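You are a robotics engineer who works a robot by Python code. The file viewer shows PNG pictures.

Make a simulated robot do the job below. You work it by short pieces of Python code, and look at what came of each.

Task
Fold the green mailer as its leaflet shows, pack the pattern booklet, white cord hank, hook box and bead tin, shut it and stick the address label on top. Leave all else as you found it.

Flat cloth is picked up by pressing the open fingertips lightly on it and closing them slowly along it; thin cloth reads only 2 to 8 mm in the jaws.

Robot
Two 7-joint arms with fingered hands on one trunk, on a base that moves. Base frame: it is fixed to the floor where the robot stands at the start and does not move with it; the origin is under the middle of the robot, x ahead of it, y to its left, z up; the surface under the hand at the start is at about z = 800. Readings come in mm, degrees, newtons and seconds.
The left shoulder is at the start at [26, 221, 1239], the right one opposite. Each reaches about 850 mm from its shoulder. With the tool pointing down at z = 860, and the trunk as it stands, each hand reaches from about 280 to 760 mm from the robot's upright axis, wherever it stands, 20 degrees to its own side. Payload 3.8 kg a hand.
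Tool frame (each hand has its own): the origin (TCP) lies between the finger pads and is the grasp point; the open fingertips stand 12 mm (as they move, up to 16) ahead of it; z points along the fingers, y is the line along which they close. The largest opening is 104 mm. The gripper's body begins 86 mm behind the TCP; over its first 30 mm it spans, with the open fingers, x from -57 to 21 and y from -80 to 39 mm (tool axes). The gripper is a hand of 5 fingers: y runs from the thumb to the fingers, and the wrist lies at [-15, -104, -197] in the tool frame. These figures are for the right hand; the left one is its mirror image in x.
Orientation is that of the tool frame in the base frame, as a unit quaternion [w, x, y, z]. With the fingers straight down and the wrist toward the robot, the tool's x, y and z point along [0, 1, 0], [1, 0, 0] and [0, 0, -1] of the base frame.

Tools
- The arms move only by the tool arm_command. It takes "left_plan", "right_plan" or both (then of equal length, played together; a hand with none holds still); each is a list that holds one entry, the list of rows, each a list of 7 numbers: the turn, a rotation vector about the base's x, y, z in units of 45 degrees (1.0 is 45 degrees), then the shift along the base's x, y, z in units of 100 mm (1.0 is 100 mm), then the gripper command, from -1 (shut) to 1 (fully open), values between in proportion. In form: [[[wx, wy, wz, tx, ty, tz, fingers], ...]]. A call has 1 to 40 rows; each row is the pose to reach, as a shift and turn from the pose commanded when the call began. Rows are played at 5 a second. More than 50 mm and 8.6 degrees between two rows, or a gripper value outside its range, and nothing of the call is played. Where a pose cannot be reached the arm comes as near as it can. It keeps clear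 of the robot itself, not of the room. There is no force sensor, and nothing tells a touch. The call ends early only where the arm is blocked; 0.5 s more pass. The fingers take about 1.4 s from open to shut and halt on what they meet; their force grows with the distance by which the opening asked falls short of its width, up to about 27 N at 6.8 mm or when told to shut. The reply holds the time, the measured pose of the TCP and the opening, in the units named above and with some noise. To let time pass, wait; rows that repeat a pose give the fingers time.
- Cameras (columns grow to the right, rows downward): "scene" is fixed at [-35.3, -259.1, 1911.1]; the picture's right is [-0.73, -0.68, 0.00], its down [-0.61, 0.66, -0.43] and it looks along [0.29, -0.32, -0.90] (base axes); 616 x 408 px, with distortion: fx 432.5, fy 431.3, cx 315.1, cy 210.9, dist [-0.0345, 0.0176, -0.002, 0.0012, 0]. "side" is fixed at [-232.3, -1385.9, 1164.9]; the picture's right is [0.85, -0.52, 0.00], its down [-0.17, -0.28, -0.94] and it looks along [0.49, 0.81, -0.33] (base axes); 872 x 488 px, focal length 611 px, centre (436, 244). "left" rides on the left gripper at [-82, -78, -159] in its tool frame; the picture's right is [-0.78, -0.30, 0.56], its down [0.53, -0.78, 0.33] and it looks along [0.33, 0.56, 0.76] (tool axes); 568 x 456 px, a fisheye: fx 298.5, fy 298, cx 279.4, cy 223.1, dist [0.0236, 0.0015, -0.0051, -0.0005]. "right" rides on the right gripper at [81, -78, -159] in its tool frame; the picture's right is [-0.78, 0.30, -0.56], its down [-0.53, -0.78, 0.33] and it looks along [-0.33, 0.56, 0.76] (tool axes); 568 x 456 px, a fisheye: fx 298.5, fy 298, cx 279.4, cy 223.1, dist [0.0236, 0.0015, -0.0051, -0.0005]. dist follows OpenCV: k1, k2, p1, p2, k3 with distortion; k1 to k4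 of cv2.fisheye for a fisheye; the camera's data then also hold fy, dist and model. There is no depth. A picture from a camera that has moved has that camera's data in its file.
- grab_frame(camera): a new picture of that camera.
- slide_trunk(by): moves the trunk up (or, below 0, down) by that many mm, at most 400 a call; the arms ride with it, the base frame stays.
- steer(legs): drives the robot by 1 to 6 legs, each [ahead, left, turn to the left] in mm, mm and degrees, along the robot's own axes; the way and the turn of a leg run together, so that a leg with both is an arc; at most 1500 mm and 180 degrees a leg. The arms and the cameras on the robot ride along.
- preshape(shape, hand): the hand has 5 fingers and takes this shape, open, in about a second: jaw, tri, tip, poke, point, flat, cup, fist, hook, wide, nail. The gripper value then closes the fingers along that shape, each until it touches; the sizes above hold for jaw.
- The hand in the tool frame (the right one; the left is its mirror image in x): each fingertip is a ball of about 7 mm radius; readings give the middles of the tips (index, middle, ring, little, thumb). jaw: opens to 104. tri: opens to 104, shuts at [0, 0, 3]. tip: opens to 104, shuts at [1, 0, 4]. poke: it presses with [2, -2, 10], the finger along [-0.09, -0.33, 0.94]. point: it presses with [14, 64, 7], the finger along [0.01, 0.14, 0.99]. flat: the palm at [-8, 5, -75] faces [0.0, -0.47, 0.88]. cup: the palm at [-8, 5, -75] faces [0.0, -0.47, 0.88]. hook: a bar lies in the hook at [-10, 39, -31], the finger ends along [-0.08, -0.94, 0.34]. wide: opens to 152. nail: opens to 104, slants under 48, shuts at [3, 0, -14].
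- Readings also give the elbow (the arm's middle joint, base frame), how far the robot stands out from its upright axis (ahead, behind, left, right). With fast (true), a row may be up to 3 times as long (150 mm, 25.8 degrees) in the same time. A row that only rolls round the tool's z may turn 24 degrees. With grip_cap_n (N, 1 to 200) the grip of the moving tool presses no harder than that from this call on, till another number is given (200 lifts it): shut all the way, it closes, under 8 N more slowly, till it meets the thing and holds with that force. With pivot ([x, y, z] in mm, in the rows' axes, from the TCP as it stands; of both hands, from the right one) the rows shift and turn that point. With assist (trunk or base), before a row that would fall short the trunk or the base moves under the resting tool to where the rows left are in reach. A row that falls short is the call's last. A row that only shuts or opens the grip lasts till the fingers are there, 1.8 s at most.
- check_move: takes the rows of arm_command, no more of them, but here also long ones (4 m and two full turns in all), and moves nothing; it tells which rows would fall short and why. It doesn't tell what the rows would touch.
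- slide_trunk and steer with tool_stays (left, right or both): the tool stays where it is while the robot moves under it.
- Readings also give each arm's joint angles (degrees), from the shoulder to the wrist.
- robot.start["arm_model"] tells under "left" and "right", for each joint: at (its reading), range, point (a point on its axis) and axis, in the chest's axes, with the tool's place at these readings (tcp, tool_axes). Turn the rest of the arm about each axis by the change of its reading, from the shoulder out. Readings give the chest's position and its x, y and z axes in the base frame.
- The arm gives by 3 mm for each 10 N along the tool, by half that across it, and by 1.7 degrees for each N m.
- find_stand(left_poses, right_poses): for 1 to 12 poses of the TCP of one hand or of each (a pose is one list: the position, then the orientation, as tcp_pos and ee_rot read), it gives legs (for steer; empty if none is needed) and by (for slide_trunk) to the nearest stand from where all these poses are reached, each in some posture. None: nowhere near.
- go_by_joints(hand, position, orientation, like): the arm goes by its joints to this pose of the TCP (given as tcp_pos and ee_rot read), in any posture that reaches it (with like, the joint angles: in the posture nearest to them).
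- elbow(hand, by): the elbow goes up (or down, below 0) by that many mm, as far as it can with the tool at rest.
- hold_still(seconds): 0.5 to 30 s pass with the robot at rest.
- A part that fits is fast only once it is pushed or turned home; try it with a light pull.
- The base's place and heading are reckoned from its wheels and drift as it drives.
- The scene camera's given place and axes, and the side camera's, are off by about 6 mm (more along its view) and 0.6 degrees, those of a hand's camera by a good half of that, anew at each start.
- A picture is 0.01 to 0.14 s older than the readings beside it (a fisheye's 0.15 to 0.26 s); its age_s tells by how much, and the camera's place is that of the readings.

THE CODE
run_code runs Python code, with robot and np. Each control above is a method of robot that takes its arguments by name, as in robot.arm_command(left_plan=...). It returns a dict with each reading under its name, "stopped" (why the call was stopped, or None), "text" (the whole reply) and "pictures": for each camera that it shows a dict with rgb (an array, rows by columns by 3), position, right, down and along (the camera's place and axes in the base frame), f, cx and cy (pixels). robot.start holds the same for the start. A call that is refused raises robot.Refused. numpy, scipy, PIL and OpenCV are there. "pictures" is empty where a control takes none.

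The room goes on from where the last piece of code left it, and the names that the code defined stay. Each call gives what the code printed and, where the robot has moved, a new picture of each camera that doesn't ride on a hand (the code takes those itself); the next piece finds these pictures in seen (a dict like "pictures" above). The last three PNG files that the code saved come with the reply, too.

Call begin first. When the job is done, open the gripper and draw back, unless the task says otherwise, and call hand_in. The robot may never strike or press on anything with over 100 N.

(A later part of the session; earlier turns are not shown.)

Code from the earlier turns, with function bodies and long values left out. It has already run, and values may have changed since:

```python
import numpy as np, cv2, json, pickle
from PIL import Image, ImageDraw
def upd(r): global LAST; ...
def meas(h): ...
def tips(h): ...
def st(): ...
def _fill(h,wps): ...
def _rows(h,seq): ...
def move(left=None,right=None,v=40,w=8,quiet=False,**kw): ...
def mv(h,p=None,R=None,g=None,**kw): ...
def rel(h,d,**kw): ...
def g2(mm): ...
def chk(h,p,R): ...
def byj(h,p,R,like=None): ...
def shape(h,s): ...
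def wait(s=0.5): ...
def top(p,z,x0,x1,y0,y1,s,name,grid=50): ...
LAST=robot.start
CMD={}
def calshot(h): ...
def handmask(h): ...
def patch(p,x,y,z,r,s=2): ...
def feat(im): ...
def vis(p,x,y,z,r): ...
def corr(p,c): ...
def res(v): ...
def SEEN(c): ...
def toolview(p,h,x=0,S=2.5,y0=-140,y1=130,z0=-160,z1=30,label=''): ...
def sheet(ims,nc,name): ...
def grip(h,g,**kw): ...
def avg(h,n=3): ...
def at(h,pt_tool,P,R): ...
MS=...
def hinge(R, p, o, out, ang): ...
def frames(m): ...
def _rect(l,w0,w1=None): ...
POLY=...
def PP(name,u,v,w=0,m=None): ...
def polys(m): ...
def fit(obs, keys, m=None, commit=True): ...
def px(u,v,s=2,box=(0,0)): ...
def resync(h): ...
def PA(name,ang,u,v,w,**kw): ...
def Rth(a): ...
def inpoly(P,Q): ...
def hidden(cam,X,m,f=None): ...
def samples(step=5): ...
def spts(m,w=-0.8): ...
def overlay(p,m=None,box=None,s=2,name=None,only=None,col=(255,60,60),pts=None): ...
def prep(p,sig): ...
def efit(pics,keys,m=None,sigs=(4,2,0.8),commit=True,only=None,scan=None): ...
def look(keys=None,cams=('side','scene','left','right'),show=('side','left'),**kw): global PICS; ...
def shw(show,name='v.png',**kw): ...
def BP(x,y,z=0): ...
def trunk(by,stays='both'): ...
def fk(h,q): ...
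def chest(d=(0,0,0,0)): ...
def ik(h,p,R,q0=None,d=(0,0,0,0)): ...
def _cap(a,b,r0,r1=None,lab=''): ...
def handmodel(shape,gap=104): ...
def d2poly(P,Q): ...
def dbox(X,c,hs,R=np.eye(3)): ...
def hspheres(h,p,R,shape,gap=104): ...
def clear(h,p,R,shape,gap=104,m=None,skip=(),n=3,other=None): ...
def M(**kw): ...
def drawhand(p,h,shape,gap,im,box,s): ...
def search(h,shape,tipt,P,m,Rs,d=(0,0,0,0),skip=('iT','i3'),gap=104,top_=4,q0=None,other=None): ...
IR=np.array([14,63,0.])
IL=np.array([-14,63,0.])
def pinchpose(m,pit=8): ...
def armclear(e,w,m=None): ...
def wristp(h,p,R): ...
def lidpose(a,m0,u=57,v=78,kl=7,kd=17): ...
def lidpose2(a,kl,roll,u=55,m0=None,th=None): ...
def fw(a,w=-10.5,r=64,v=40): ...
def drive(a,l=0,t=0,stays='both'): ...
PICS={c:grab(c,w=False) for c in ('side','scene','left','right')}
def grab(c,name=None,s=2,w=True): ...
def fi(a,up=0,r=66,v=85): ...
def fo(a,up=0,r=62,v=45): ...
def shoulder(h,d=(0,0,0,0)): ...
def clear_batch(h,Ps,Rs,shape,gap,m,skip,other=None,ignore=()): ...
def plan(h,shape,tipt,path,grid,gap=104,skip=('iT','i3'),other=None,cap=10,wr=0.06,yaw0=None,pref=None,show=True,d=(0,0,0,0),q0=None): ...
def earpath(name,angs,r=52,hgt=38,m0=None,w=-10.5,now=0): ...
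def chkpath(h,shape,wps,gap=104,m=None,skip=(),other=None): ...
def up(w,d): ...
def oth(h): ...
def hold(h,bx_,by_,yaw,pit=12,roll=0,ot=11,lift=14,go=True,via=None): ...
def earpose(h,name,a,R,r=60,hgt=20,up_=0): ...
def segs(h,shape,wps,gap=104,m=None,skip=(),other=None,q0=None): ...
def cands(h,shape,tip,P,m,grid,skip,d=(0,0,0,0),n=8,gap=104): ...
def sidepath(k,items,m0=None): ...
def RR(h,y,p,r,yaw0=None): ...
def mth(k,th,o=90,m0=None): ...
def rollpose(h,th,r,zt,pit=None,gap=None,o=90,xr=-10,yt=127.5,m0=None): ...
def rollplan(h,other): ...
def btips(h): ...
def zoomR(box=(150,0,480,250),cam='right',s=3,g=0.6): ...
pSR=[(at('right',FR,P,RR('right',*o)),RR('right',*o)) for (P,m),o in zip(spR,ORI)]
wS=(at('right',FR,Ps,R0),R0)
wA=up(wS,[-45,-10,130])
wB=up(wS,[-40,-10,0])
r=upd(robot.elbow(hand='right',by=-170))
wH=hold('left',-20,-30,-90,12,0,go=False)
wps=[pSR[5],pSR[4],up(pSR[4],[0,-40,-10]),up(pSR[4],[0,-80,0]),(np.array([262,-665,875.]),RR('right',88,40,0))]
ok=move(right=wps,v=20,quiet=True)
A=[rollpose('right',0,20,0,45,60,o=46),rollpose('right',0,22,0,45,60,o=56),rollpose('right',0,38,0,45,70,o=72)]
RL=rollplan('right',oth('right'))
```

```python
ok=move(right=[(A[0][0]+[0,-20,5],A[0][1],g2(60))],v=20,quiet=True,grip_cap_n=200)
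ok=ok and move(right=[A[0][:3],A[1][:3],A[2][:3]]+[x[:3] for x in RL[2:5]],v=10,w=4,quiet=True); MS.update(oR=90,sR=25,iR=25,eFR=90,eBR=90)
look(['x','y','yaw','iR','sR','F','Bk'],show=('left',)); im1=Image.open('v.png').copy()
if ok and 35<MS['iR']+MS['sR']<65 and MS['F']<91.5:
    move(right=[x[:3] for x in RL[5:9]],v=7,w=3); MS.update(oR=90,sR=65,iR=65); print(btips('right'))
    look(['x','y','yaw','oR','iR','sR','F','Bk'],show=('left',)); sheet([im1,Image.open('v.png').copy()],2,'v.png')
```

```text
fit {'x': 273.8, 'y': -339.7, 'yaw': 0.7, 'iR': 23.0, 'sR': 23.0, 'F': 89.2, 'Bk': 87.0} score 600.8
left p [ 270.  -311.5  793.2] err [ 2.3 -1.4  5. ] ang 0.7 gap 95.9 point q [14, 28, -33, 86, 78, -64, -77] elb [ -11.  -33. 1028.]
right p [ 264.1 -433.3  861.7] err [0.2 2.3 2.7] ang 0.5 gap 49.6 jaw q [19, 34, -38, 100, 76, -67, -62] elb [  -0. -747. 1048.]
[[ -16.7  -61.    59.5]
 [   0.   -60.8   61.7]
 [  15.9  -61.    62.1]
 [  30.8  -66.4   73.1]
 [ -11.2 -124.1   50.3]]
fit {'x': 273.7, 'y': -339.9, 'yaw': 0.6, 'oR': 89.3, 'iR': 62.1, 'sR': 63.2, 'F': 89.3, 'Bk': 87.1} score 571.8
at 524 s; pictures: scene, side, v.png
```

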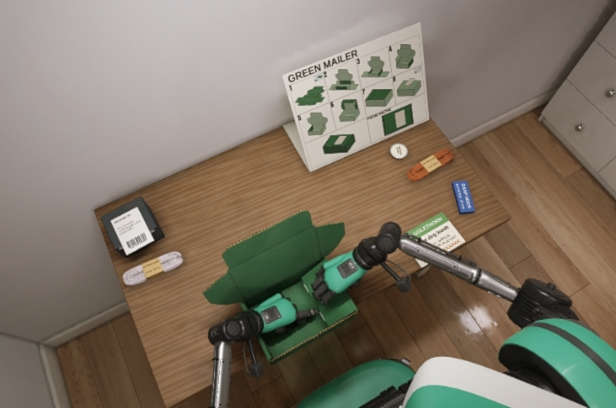

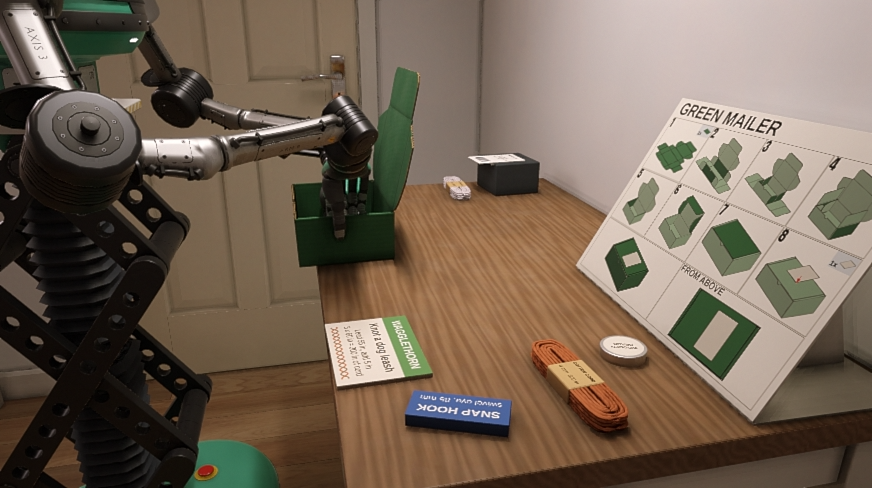

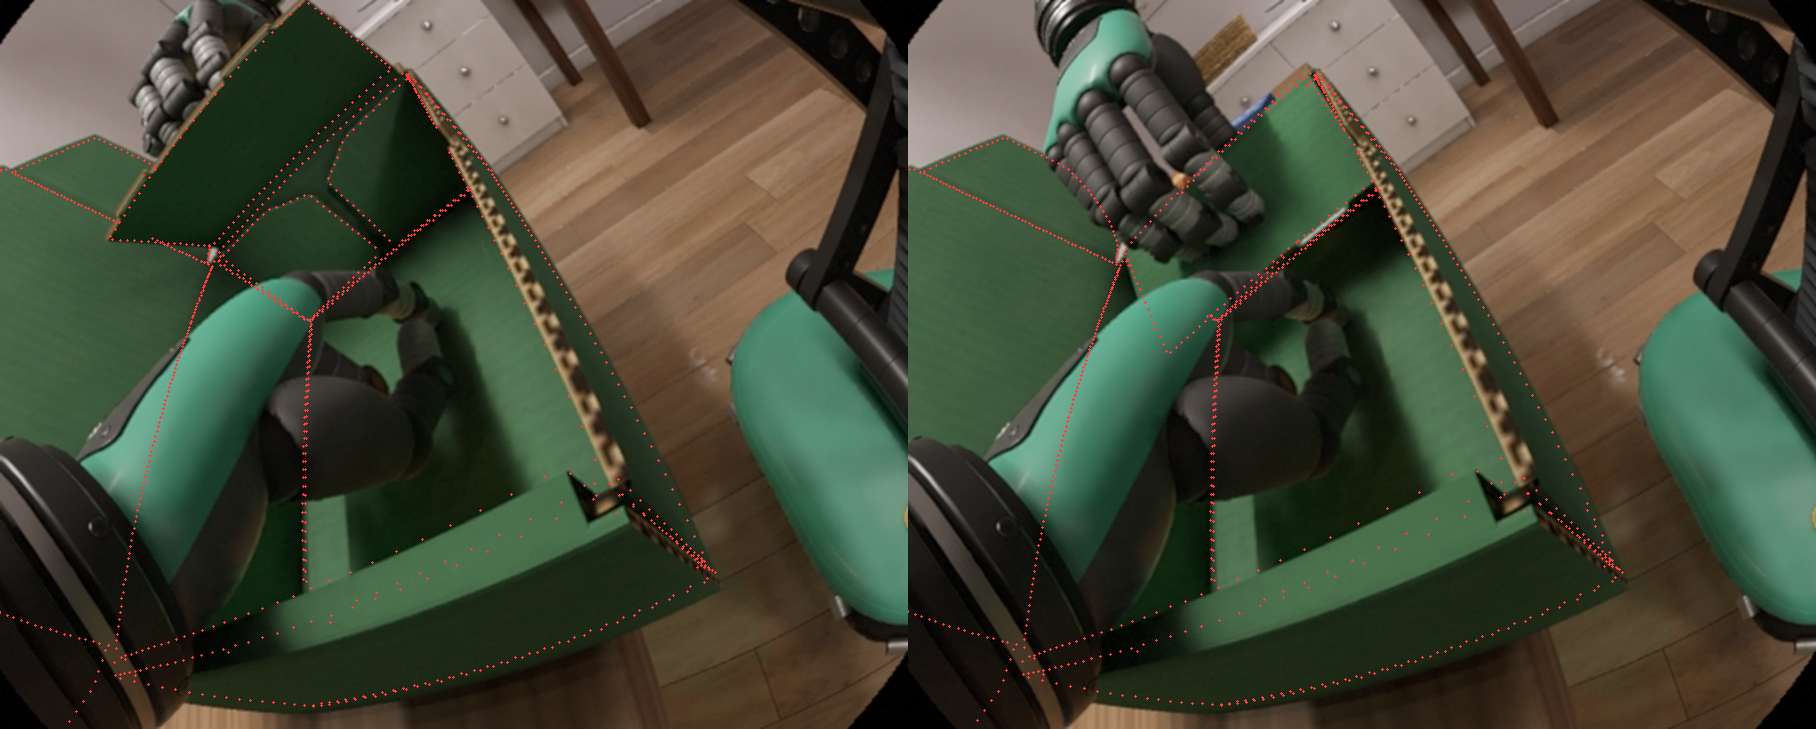

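```python
move(right=[(x[0]+[0,-2,-4],x[1],x[2]) for x in RL[9:11]],v=4,w=2); print(btips('right')[[0,1,4]].tolist())
p=RL[11][0]+[0,-1,-1]
move(right=[(p+[0,2,0],RL[11][1],g2(14))],v=2,w=2,quiet=True); grip('right',-1); print(LAST['right_finger_gap'],btips('right')[[0,1,4]].tolist())
move(right=[(p+[0,0,3],RR('right',90,7,0))],v=2,w=2,quiet=True); wait(0.5); st(); print(btips('right')[[0,1,4]].tolist())
zoomR((88,0,418,250),'left').save('a.png')
```

```text
left p [ 269.9 -311.3  793.3] err [ 2.2 -1.2  5.1] ang 0.7 gap 96.2 point q [14, 28, -33, 86, 78, -65, -77] elb [ -11.  -33. 1028.]
right p [ 263.5 -446.   843.5] err [-0.5  3.1  2.2] ang 0.5 gap 32.9 jaw q [22, 34, -42, 99, 68, -70, -56] elb [  15. -740. 1051.]
[[-18.1, -82.2, 36.4], [0.3, -81.4, 37.2], [-12.9, -125.6, 37.7]]
21.3 [[-19.2, -91.7, 33.8], [-2.3, -91.5, 34.9], [-12.3, -123.6, 36.0]]
left p [ 270.3 -310.9  795. ] err [ 2.6 -0.8  6.8] ang 0.9 gap 0.2 point q [14, 28, -33, 86, 79, -65, -77] elb [ -11.  -33. 1028.]
right p [ 262.8 -454.7  842.7] err [-1.3 -0.5 -1.1] ang 0.2 gap 10.9 jaw q [19, 36, -38, 98, 77, -67, -65] elb [-1.000e+00 -7.520e+02  1.051e+03]
[[-16.2, -104.3, 37.9], [-0.5, -102.6, 38.8], [-12.1, -121.6, 37.6]]
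at 531 s; pictures: scene, side, a.png
```

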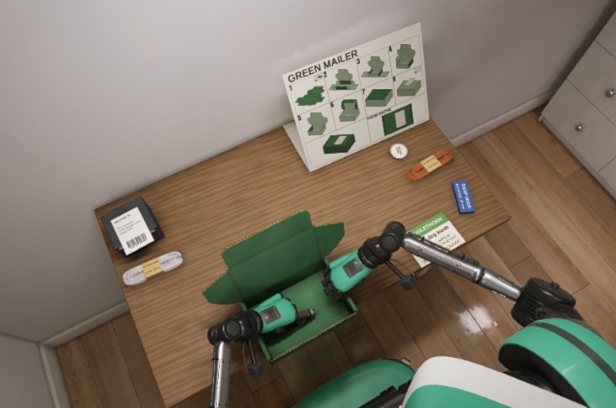

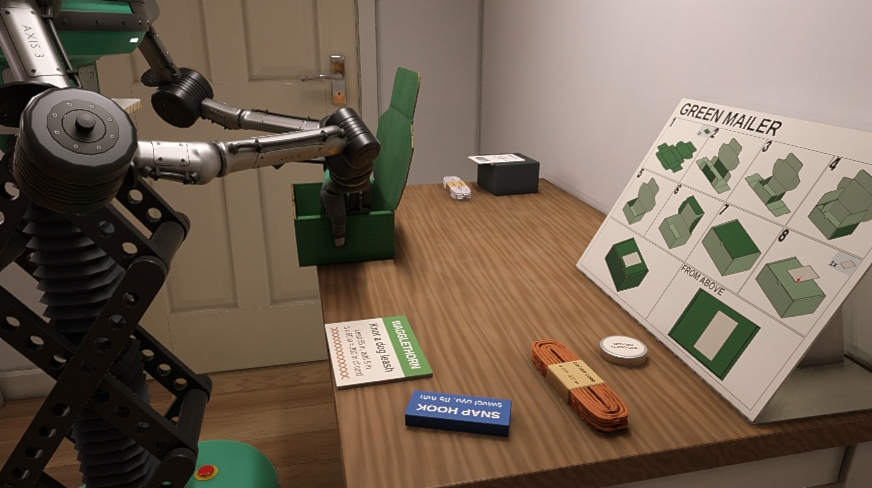

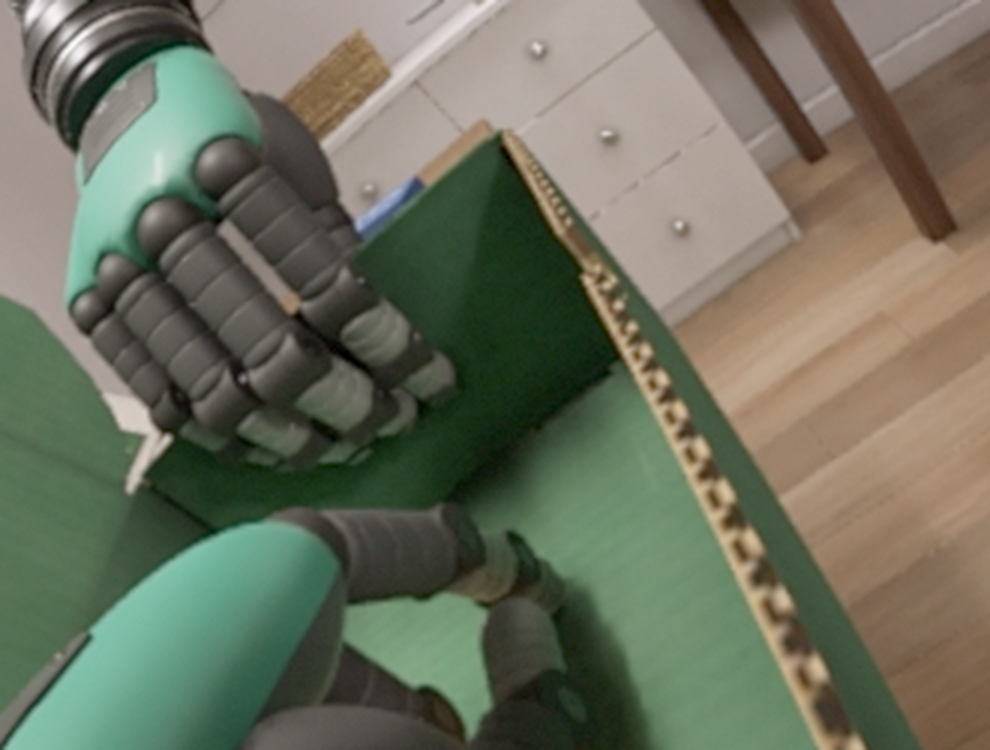

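```python
move(right=[(p+[0,0,-1],RR('right',90,-2,0))],v=2,w=2); 
move(right=[(None,None,g2(20))],quiet=True); move(right=[(None,None,g2(45))],quiet=True)
move(right=[(p+[0,0,75],None,g2(45))],left=[up(CMD['left'],[0,0,25])],v=15)
MS.update(oR=90,sR=90,iR=90)
look(['x','y','yaw','oR','iR','F','Bk','lid'],show=('left','right'))
zoomR((88,20,418,270),'left',g=0.5).save('a.png')
```

```text
left p [ 270.1 -311.3  794.6] err [ 2.4 -1.1  6.4] ang 0.7 gap 95.9 point q [14, 28, -33, 86, 79, -65, -77] elb [ -11.  -30. 1030.]
right p [ 264.  -453.2  842.4] err [-0.1  0.9  2.6] ang 0.3 gap 11.1 jaw q [23, 34, -42, 99, 68, -71, -56] elb [  15. -747. 1052.]
left p [ 270.9 -309.6  811.9] err [ 3.2  0.5 -1.3] ang 0.2 gap 0.1 point q [14, 30, -32, 90, 78, -66, -73] elb [ -10.  -26. 1030.]
right p [ 263.1 -453.1  917.5] err [-0.9  1.   1.7] ang 0.1 gap 42.5 jaw q [27, 37, -39, 108, 70, -78, -48] elb [  27. -757. 1069.]
fit {'x': 277.1, 'y': -334.7, 'yaw': -0.3, 'oR': 86.7, 'iR': 89.2, 'F': 88.9, 'Bk': 88.2, 'lid': -10.9} score 604.1
at 538 s; pictures: scene, side, v.png, a.png
```

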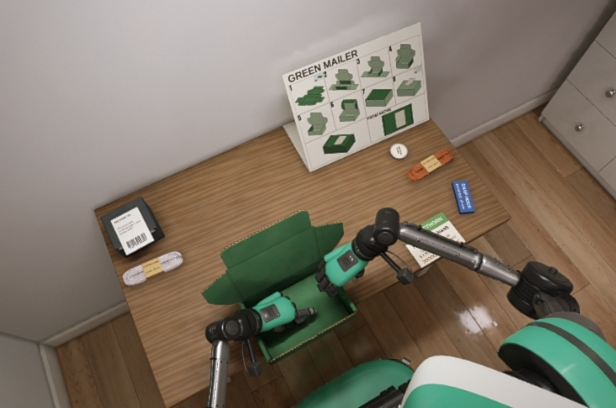

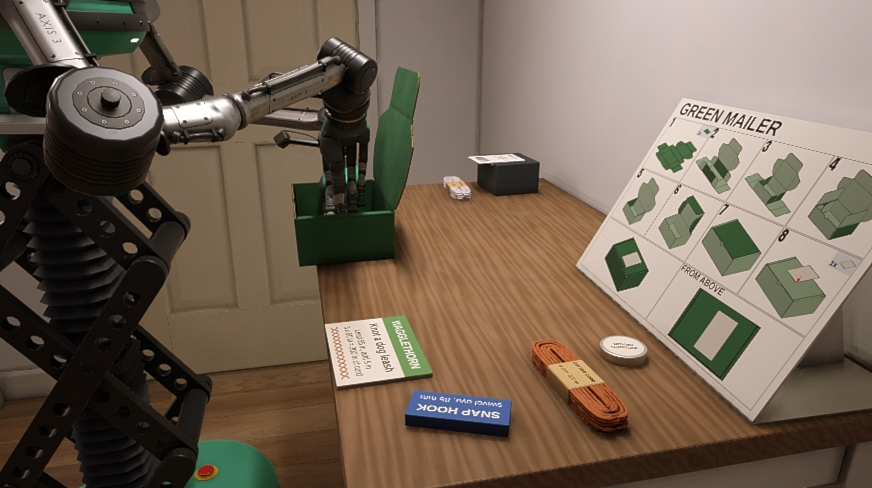

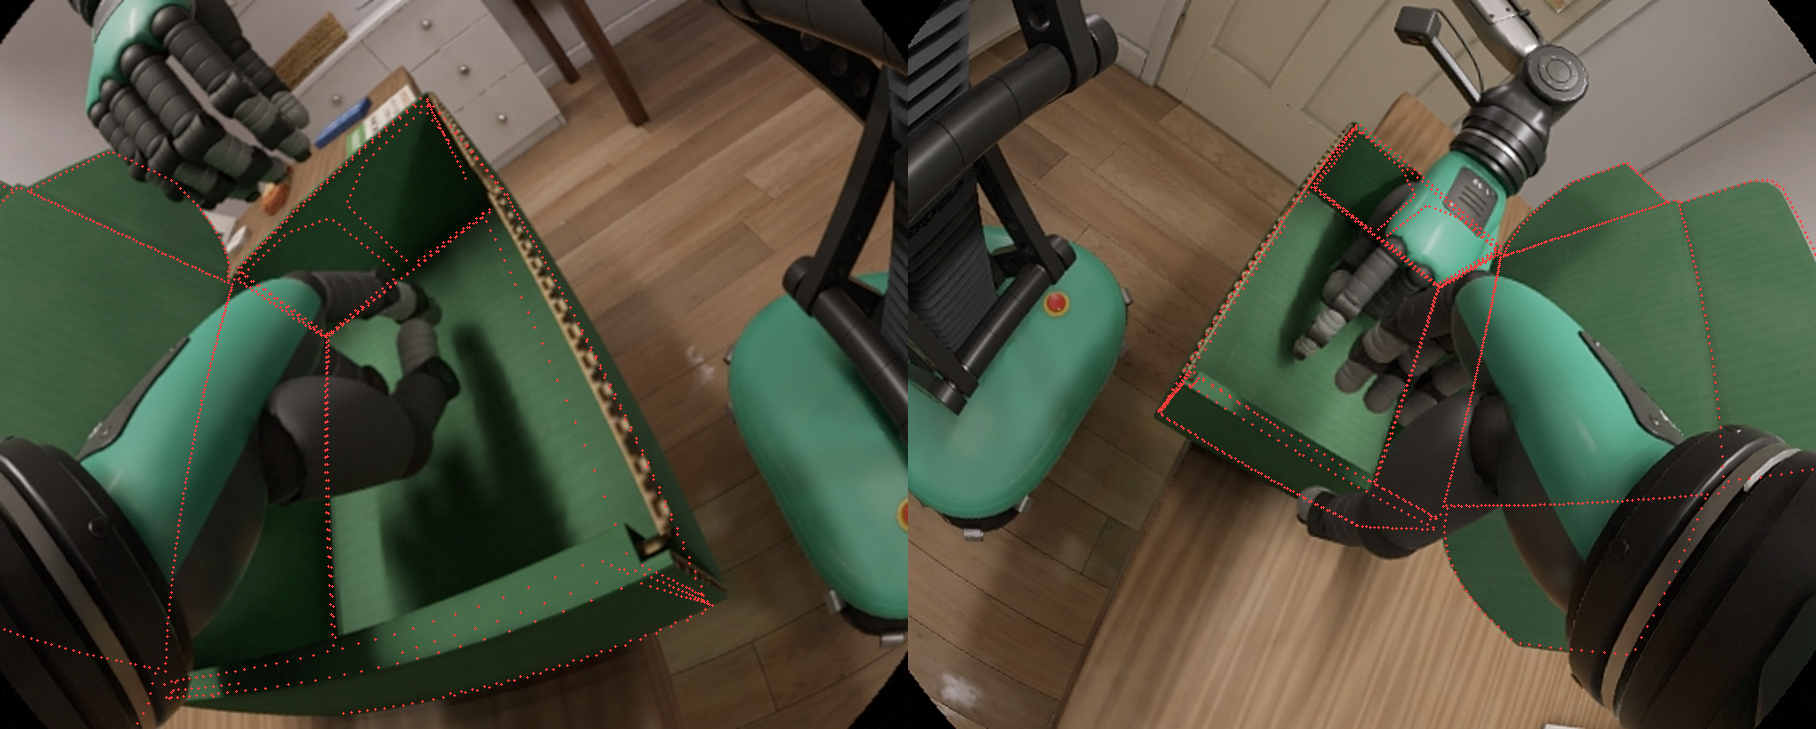

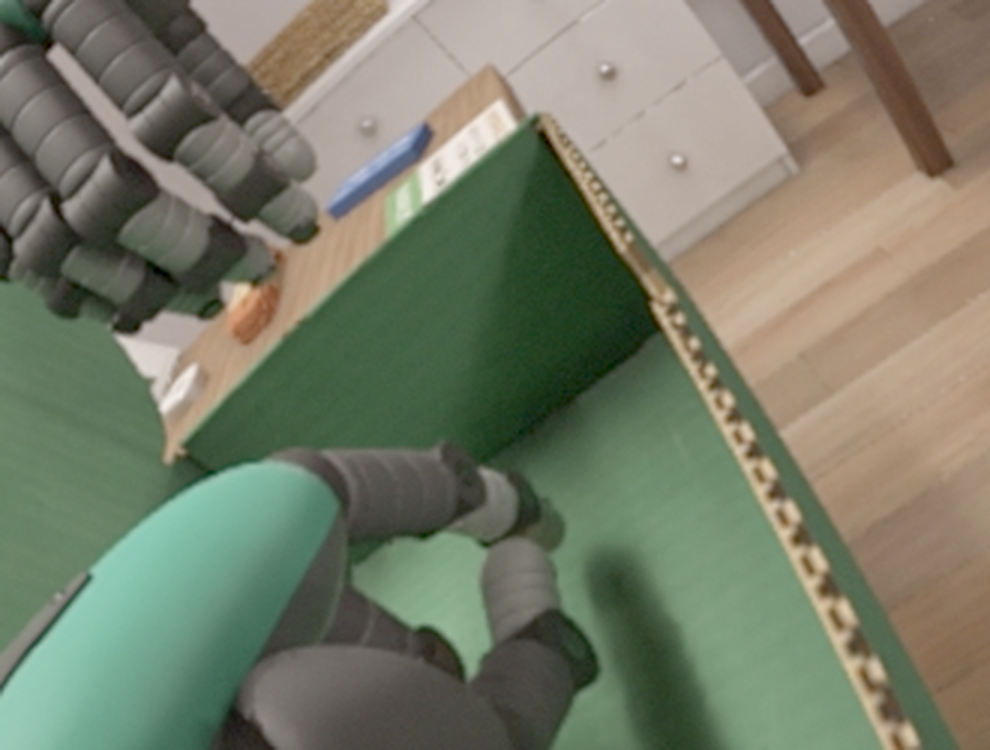

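```python
MS.update(oR=90,sR=90,iR=90,eFR=90,eBR=90,x=274,y=-339,yaw=0.3)
VIS=[k for k in POLY if not k.startswith('e')]
RB=RR('left',25,-16,0)
PB=PP('base',55,0,13)
l1=[up(CMD['left'],[0,0,50]),(at('left',IL,PB+[-15,0,70],RB),RB),(at('left',IL,PB,RB),RB)]
r1=[(np.array([250,-580,960.]),RR('right',60,5,0))]
segs('right','jaw',r1,gap=45); segs('left','point',l1,other=('right',*r1[-1],'jaw',45))
print(clear('left',at('left',IL,PP('base',68,0,13),RB),RB,'point',n=4))
```

```text
[250, -580, 960] (28.5, 'iR', 'mT') [-7, 44, 2, 125, 71, -74, -37] e0 (257.3, 'dR')
  [268, -310, 863] (26.0, 'base', 'iT') [15, 32, -31, 99, 78, -69, -65] e0 (70.3, 'dL')
  [265, -301, 904] (30.8, 'Bk', 'iT') [15, 22, -34, 117, 21, -93, 18] e0 (141.6, 'tuck')
  [280, -301, 834] (6.0, 'base', 'iT') [13, 21, -36, 106, 18, -81, 16] e0 (111.6, 'lid')
[(-6.0, 'lid', 'palm'), (-2.2, 'Bk', 'i2'), (6.0, 'base', 'iT'), (9.3, 'table', 'iT')]
at 538 s; pictures: none, as the robot has not moved
```

```python
best=[]
for y in (0,8,15):
  for p_ in (-12,-6,0):
    R=RR('left',y,p_,0); c=clear('left',at('left',IL,PP('base',68,0,13),R),R,'point',n=3,skip=('iT','i3')); print(y,p_,c); best.append((c[0][0],y,p_))
_,y,p_=max(best); RB=RR('left',y,p_,0)
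l1=[up(CMD['left'],[0,0,50]),(at('left',IL,PB+[0,0,80],RB),RB),(at('left',IL,PB+[5,0,0],RB),RB)]
segs('left','point',l1,other=('right',*r1[-1],'jaw',45))
```

```text
0 -12 [(-0.7, 'Bk', 'i2'), (7.5, 'lid', 'i1'), (9.3, 'table', 'iT')]
0 -6 [(1.1, 'Bk', 'i2'), (9.3, 'table', 'iT'), (13.6, 'lid', 'i1')]
0 0 [(2.9, 'Bk', 'i2'), (9.3, 'table', 'iT'), (19.3, 'lid', 'i1')]
8 -12 [(-0.8, 'Bk', 'i2'), (7.1, 'lid', 'i1'), (9.3, 'table', 'iT')]
8 -6 [(0.9, 'Bk', 'i2'), (9.3, 'table', 'iT'), (13.1, 'lid', 'i1')]
8 0 [(2.7, 'Bk', 'i2'), (9.3, 'table', 'iT'), (18.9, 'lid', 'i1')]
15 -12 [(-1.0, 'Bk', 'i2'), (6.6, 'lid', 'i1'), (9.3, 'table', 'iT')]
15 -6 [(0.8, 'Bk', 'i2'), (9.3, 'table', 'iT'), (12.4, 'lid', 'i1')]
15 0 [(2.5, 'Bk', 'i2'), (9.3, 'table', 'iT'), (18.3, 'lid', 'i1')]
  [268, -310, 863] (26.0, 'base', 'iT') [15, 32, -31, 99, 78, -69, -65] e0 (70.3, 'dL')
  [266, -325, 896] (18.3, 'lid', 'iT') [-7, 1, -30, 122, -21, -81, 27] e0 (178.0, 'F')
  [271, -325, 816] (6.0, 'base', 'iT') [-9, 3, -29, 110, -21, -67, 31] e0 (105.6, 'F')
at 538 s; pictures: none, as the robot has not moved
```

```python
ok=move(left=l1,right=r1,v=25,quiet=True)
P1=PP('base',68+80,0,13)
ok=ok and move(left=[(at('left',IL,P1,RB),RB)],v=10); MS['x']+=80
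move(left=[up(CMD['left'],[-25,0,10])],quiet=True)
look(['x','y','yaw','F','Bk','lid','dL','dR'],show=('side','scene','left','right'),only=VIS)
```

```text
left p [ 360.6 -322.4  815.9] err [ 1.6  2.2 -0.4] ang 0.0 gap 0.1 point q [15, 13, -39, 94, -6, -68, 43] elb [  -7. -110. 1005.]
right p [ 248.8 -578.9  960.5] err [-1.2  1.1  0.5] ang 0.3 gap 42.5 jaw q [-5, 63, -8, 125, 80, -56, -32] elb [ -87. -852. 1142.]
fit {'x': 355.0, 'y': -336.4, 'yaw': -0.1, 'F': 89.7, 'Bk': 84.7, 'lid': -6.4, 'dL': 3.0, 'dR': 5.1} score 625.2
at 546 s; pictures: scene, side, v.png
```

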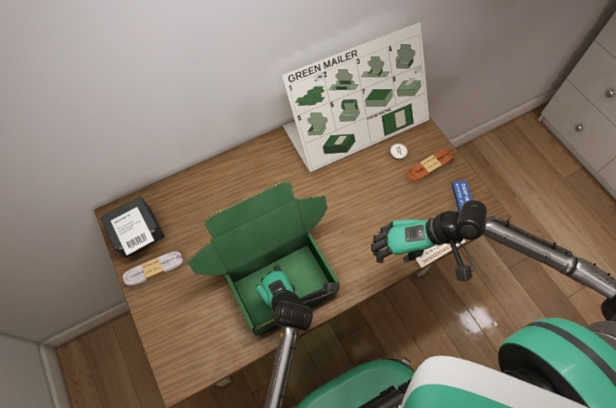

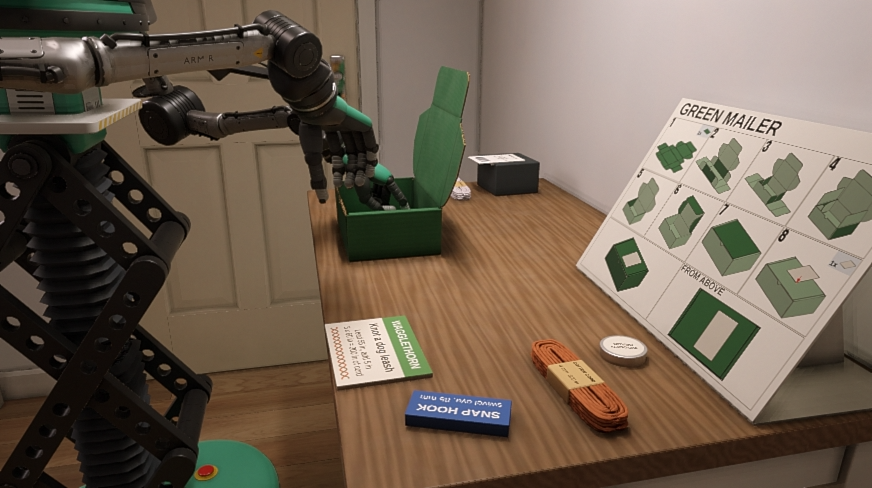

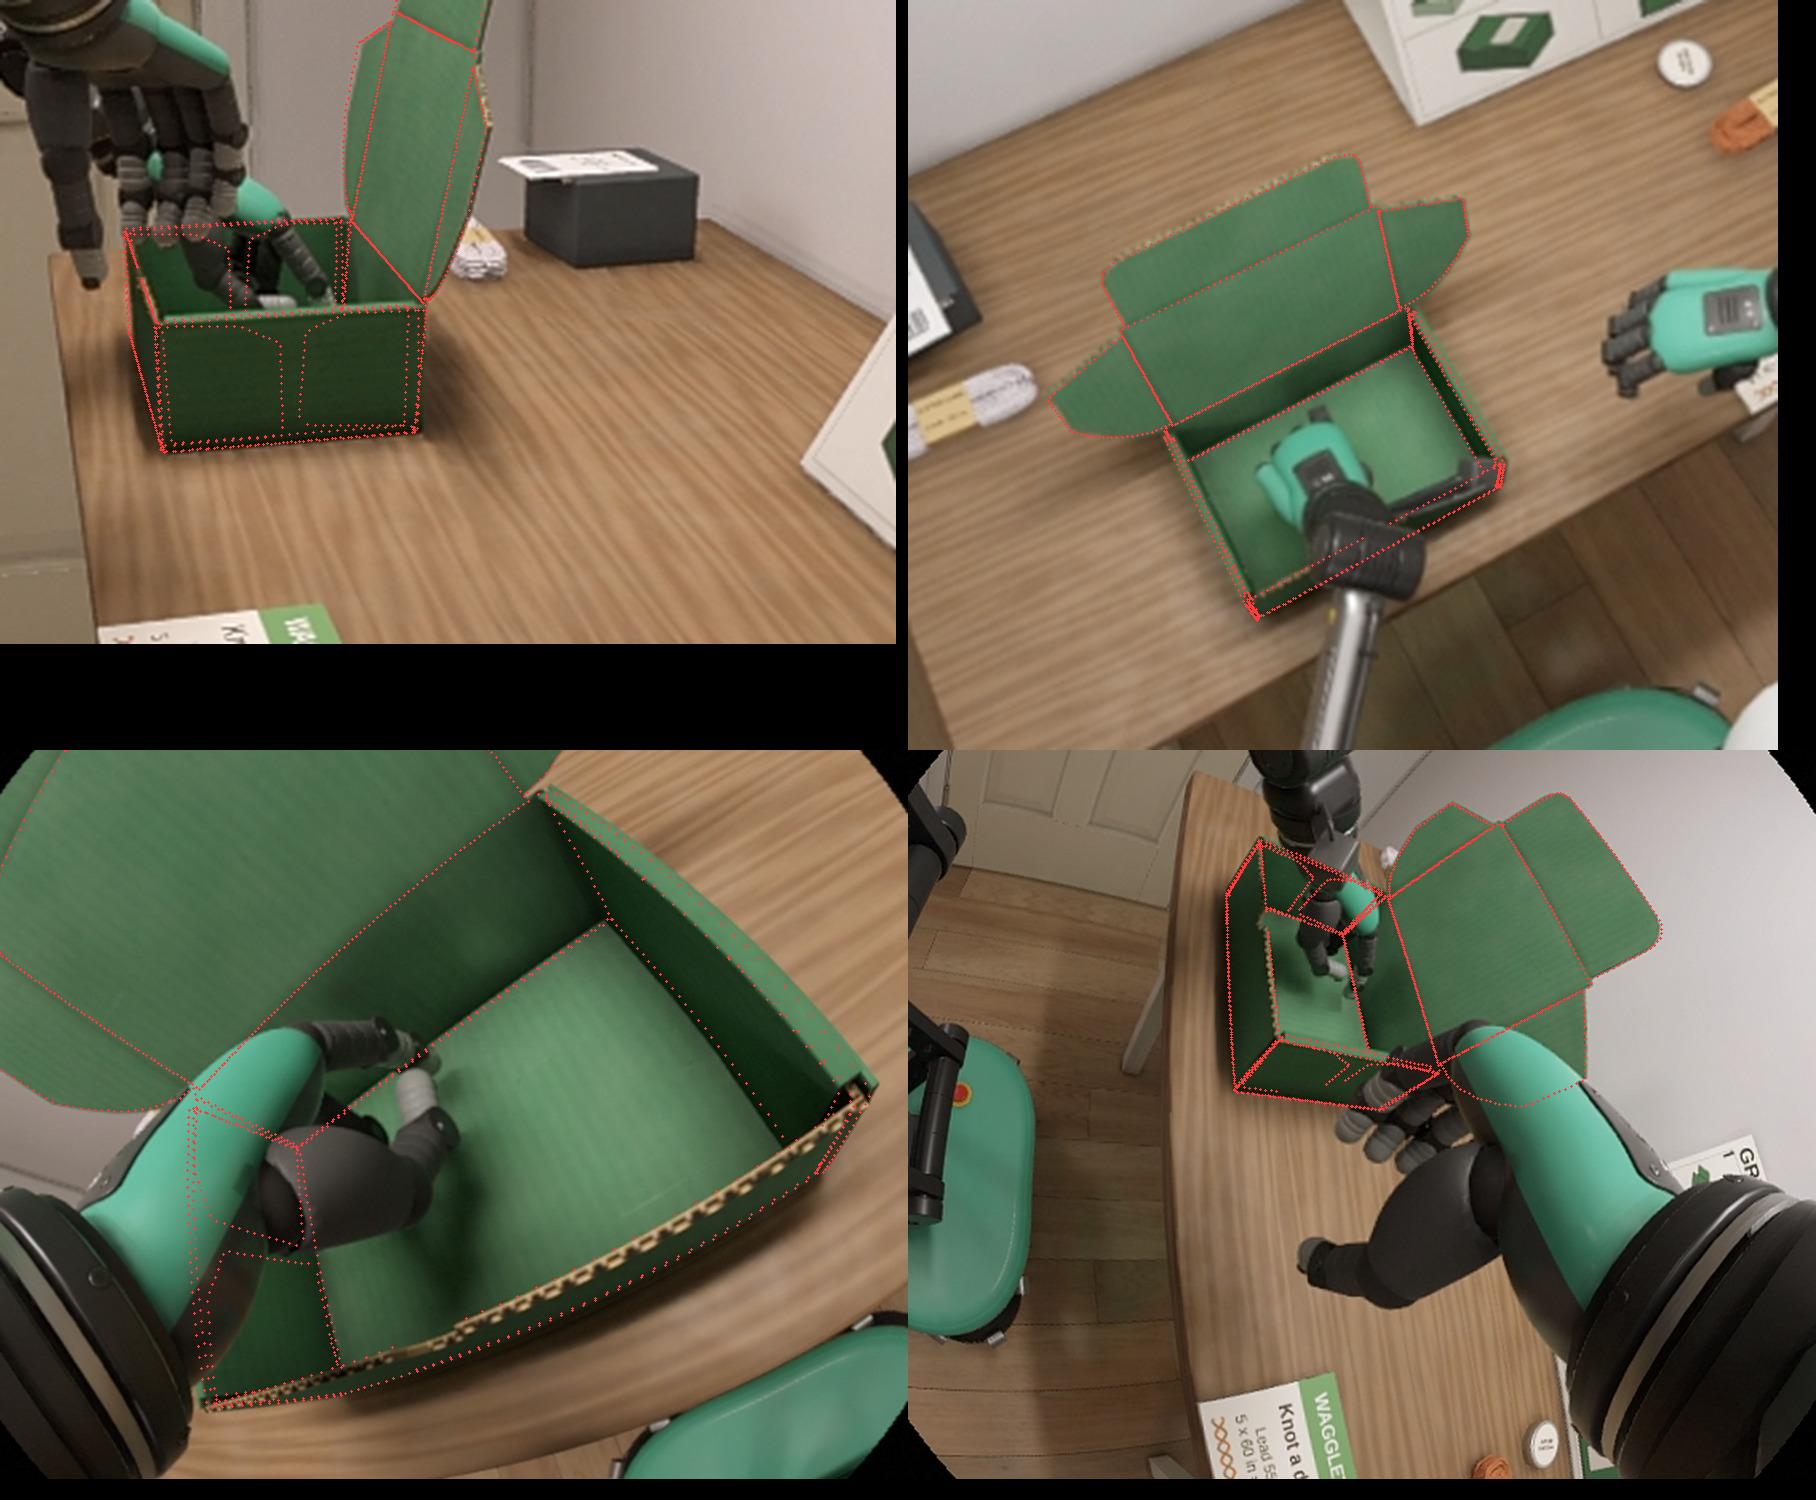

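```python
MS.update(Bk=87.5,lid=-10); efit(list(PICS.values()),['x','y','yaw','lid','dL','dR'],only=VIS)
def dustpath(k,angs,r=56,u=64,m0=None,dl=None):
    sg=1 if k=='R' else -1; out=[]
    for a in angs:
        m={**(m0 or MS),'d'+k:a}; m['lid']+=(dl or 0)*max(0,np.cos(np.radians(a)))*(a>0)
        out.append((PP('d'+k,r,sg*u,-10.5,m),m))
    return out
for a in ((8,-95,-90,12,0),(20,-90,-70,12,0),(40,-85,-45,12,0),(60,-70,-30,12,0),(64,-60,-20,12,0),(64,-70,0,6,0),(64,-85,-20,6,0),(45,-98,-45,12,0)):
    w=hold('left',*a,go=False)
    print('   ',a,min([c for c in clear('left',*w,'point',m=M(dR=th,lid=l),n=30) if c[1] in('dR','lid')][0]+(th,l) for th in range(80,141,10) for l in (-10,0)))
```

```text
fit {'x': 355.1, 'y': -336.7, 'yaw': -0.1, 'lid': -10.2, 'dL': 0.5, 'dR': 3.7} score 601.9
hold [(2.6, 'lid', 'l1'), (3.3, 'table', 'iT'), (11.7, 'dL', 'wrist')] [36, 9, -35, 53, 76, -67, -84] 0
    (8, -95, -90, 12, 0) (-2.8, 'lid', 'wrist', 80, 0)
hold [(13.0, 'base', 't2'), (13.1, 'Bk', 'l1'), (13.9, 'lid', 'l1')] [24, 17, -36, 73, 67, -52, -59] 0
    (20, -90, -70, 12, 0) (13.7, 'lid', 'palm', 80, 0)
hold [(13.0, 'base', 't2'), (16.3, 'F', 'flange'), (21.6, 'iR', 'i2')] [24, 27, -53, 87, 36, -33, -2] 0
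    (40, -85, -45, 12, 0) (28.5, 'lid', 'l1', 80, -10)
hold [(11.7, 'F', 'flange'), (13.0, 'base', 't2'), (13.1, 'Bk', 'i2')] [18, 22, -48, 90, 11, -38, 22] 0
    (60, -70, -30, 12, 0) (29.3, 'lid', 'palm', 80, 0)
hold [(8.5, 'F', 'flange'), (9.7, 'Bk', 'i2'), (13.0, 'base', 't2')] [15, 18, -45, 91, -3, -44, 35] 0
    (64, -60, -20, 12, 0) (35.1, 'lid', 'i1', 80, -10)
hold [(8.7, 'Bk', 'i2'), (15.6, 'base', 'i2'), (23.2, 'F', 'flange')] [15, 5, -45, 87, -20, -63, 52] 0
    (64, -70, 0, 6, 0) (21.9, 'dR', 'i1', 130, 0)
hold [(8.1, 'Bk', 'i2'), (15.6, 'base', 'i2'), (18.9, 'iR', 'i2')] [18, 13, -46, 88, 0, -52, 31] 0
    (64, -85, -20, 6, 0) (18.5, 'dR', 'i1', 130, 0)
hold [(8.6, 'iR', 'i2'), (12.5, 'eBR', 'i2'), (13.0, 'base', 't2')] [25, 24, -52, 85, 34, -34, -2] 0
    (45, -98, -45, 12, 0) (23.5, 'lid', 'l1', 80, -10)
at 546 s; pictures: none, as the robot has not moved
```

```python
wH=hold('left',66,-92,-32,10,0,go=False); OH=('left',*wH,'point',104)
print(min([c for c in clear('left',*wH,'point',m=M(dR=th,lid=l),n=30) if c[1] in('dR','lid')][0]+(th,l) for th in range(80,141,10) for l in (-10,0)))
GD=(range(30,136,15),(0,15,30,45),(-30,-15,0,15,30))
angs=(-14,5,22,42,62,82,102,120,136)
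pD=plan('right','point',IR,dustpath('R',angs,dl=8),GD,other=OH,pref=(75,25,0),cap=8)
for w in pD: print(w[0].round())
p0,R0=pD[0]
Rp=[(np.array([330,-640,980.]),R0),(p0+[0,-70,0],R0),(p0,R0)]
segs('right','point',Rp)
segs('left','point',[up(CMD['left'],[0,0,15]),up(wH,[-3,3,20]),up(wH,[0,0,8])])
```

```text
hold [(6.4, 'Bk', 'i2'), (13.3, 'iR', 'i2'), (15.0, 'base', 't2')] [22, 19, -50, 86, 14, -41, 19] 0
(18.3, 'lid', 'palm', 80, 0)
[45, 0, 30] (-3.7, 'dR', 'i2') [46, 26, -27, 55, 81, -80, -33] e0 (188.2, 'dR')
[45, 0, 30] (3.6, 'dR', 'i2') [40, 30, -25, 67, 82, -80, -29] e0 (188.3, 'dR')
[45, 0, 30] (5.7, 'dR', 'i2') [36, 32, -24, 72, 83, -79, -27] e0 (191.0, 'dR')
[45, 15, 30] (7.4, 'dR', 'i2') [24, 31, -16, 78, 90, -72, -40] e0 (205.2, 'dR')
[45, 15, 30] (9.4, 'dR', 'i2') [22, 31, -16, 82, 89, -71, -37] e0 (210.9, 'dR')
[45, 15, 30] (10.6, 'dR', 'i2') [21, 31, -17, 85, 88, -69, -35] e0 (217.1, 'dR')
[45, 15, 30] (10.7, 'dR', 'i2') [21, 30, -18, 87, 86, -68, -32] e0 (217.1, 'booklet')
[45, 15, 30] (9.7, 'dR', 'i2') [22, 28, -20, 87, 84, -67, -31] e0 (215.3, 'booklet')
[45, 15, 30] (8.0, 'dR', 'i2') [24, 26, -21, 85, 83, -66, -31] e0 (200.4, 'lid')
[ 434. -549.  930.]
[ 408. -553.  936.]
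[ 392. -552.  938.]
[ 378. -542.  924.]
[ 367. -528.  927.]
[ 361. -511.  930.]
[ 360. -491.  932.]
[ 364. -474.  931.]
[ 371. -460.  929.]
  [330, -640, 980] (99,) [25, 49, -16, 86, 95, -83, -27] e0 (290.3, 'booklet')
  [434, -619, 930] (47.9, 'dR', 'iT') [50, 30, -27, 46, 85, -83, -42] e0 (241.6, 'orange')
  [434, -549, 930] (4.5, 'dR', 'tT') [46, 27, -29, 55, 83, -79, -33] e0 (181.7, 'dR')
  [334, -325, 841] (23.5, 'base', 'iT') [11, 14, -39, 103, -7, -74, 43] e0 (134.7, 'F')
  [373, -381, 819] (6.1, 'Bk', 'iT') [21, 20, -47, 90, 15, -44, 18] e0 (85.1, 'F')
  [376, -384, 807] (2.6, 'Bk', 'iT') [21, 19, -48, 87, 14, -42, 18] e0 (72.8, 'F')
at 546 s; pictures: none, as the robot has not moved
```

```python
shape('right','point')
ok=move(left=[up(CMD['left'],[0,0,15]),up(wH,[-3,3,20]),up(wH,[-1,0,8])],right=Rp,v=25,quiet=True)
ok=ok and move(left=[up(wH,[-1,0,-9])],v=10,quiet=True); print(btips('left')[0])
ok=ok and move(right=pD[1:3],v=8,w=4,quiet=True); MS.update(dR=20,lid=-3)
look(['x','y','yaw','lid','dR'],show=('left',),only=VIS); im1=Image.open('v.png').copy()
ok=ok and move(right=pD[3:5],v=8,w=4); MS.update(dR=60,lid=-6)
look(['x','y','yaw','lid','dR'],show=('left',),only=VIS); sheet([im1,Image.open('v.png').copy()],2,'v.png')
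```

```text
[ 69.3 -93.3   4.5]
fit {'x': 356.4, 'y': -337.6, 'yaw': 0.4, 'lid': -0.2, 'dR': 19.1} score 502.0
left p [ 378.8 -385.6  795. ] err [ 4.  -1.6  4.6] ang 1.5 gap 96.0 point q [20, 18, -47, 85, 13, -38, 17] elb [  20.  -87. 1018.]
right p [ 364.2 -528.8  927.9] err [-2.4 -0.6  0.8] ang 0.4 gap 0.1 point q [23, 36, -21, 83, 94, -66, -37] elb [  19. -754. 1069.]
fit {'x': 355.8, 'y': -337.7, 'yaw': 0.2, 'lid': 0.9, 'dR': 57.0} score 527.2
at 556 s; pictures: scene, side, v.png
```

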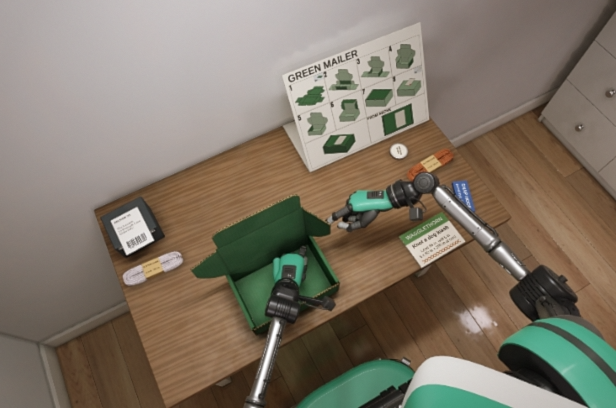

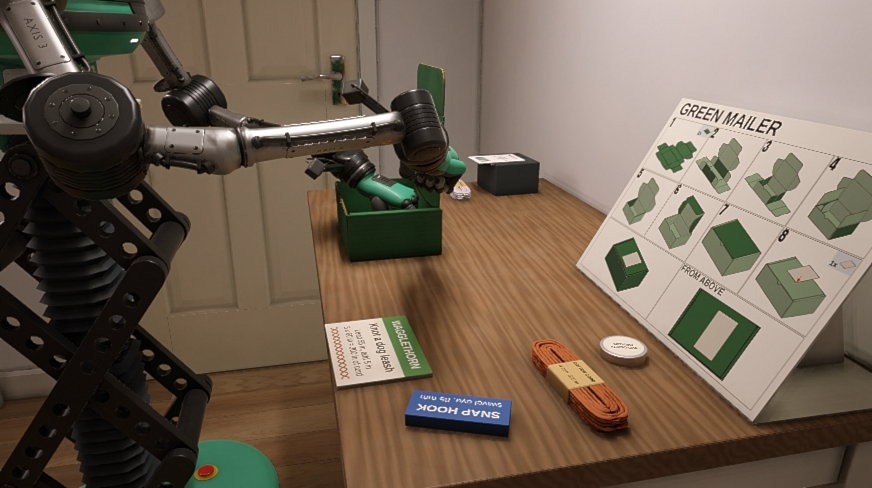

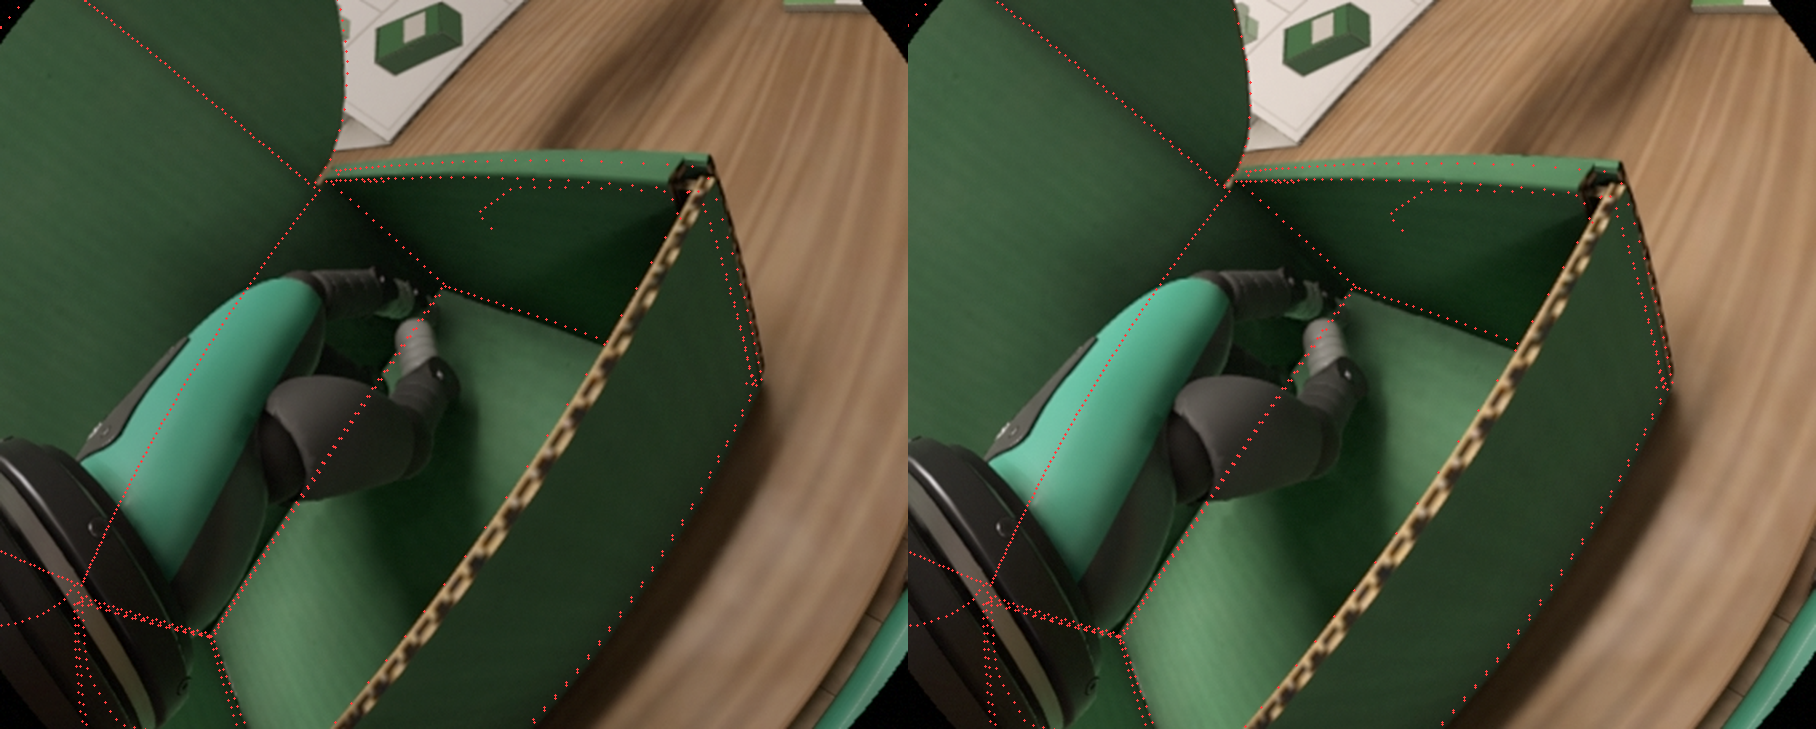

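```python
ok=move(right=pD[5:8],v=8,w=4); MS.update(dR=118,lid=-8)
look(['x','y','yaw','lid','dR'],show=('scene','left','right'),only=VIS,scan={'lid':range(-24,6,2),'dR':range(100,140,3)})
```

```text
left p [ 377.  -385.6  794.8] err [ 2.2 -1.6  4.4] ang 1.4 gap 96.0 point q [20, 18, -47, 85, 13, -38, 17] elb [  20.  -87. 1018.]
right p [ 362.9 -473.5  931.8] err [-1.1  0.2  0.9] ang 0.1 gap 96.2 point q [24, 32, -25, 87, 89, -63, -31] elb [  24. -745. 1057.]
fit {'x': 355.6, 'y': -336.8, 'yaw': -0.1, 'lid': -4.5, 'dR': 121.0} score 550.4
at 559 s; pictures: scene, side, v.png
```

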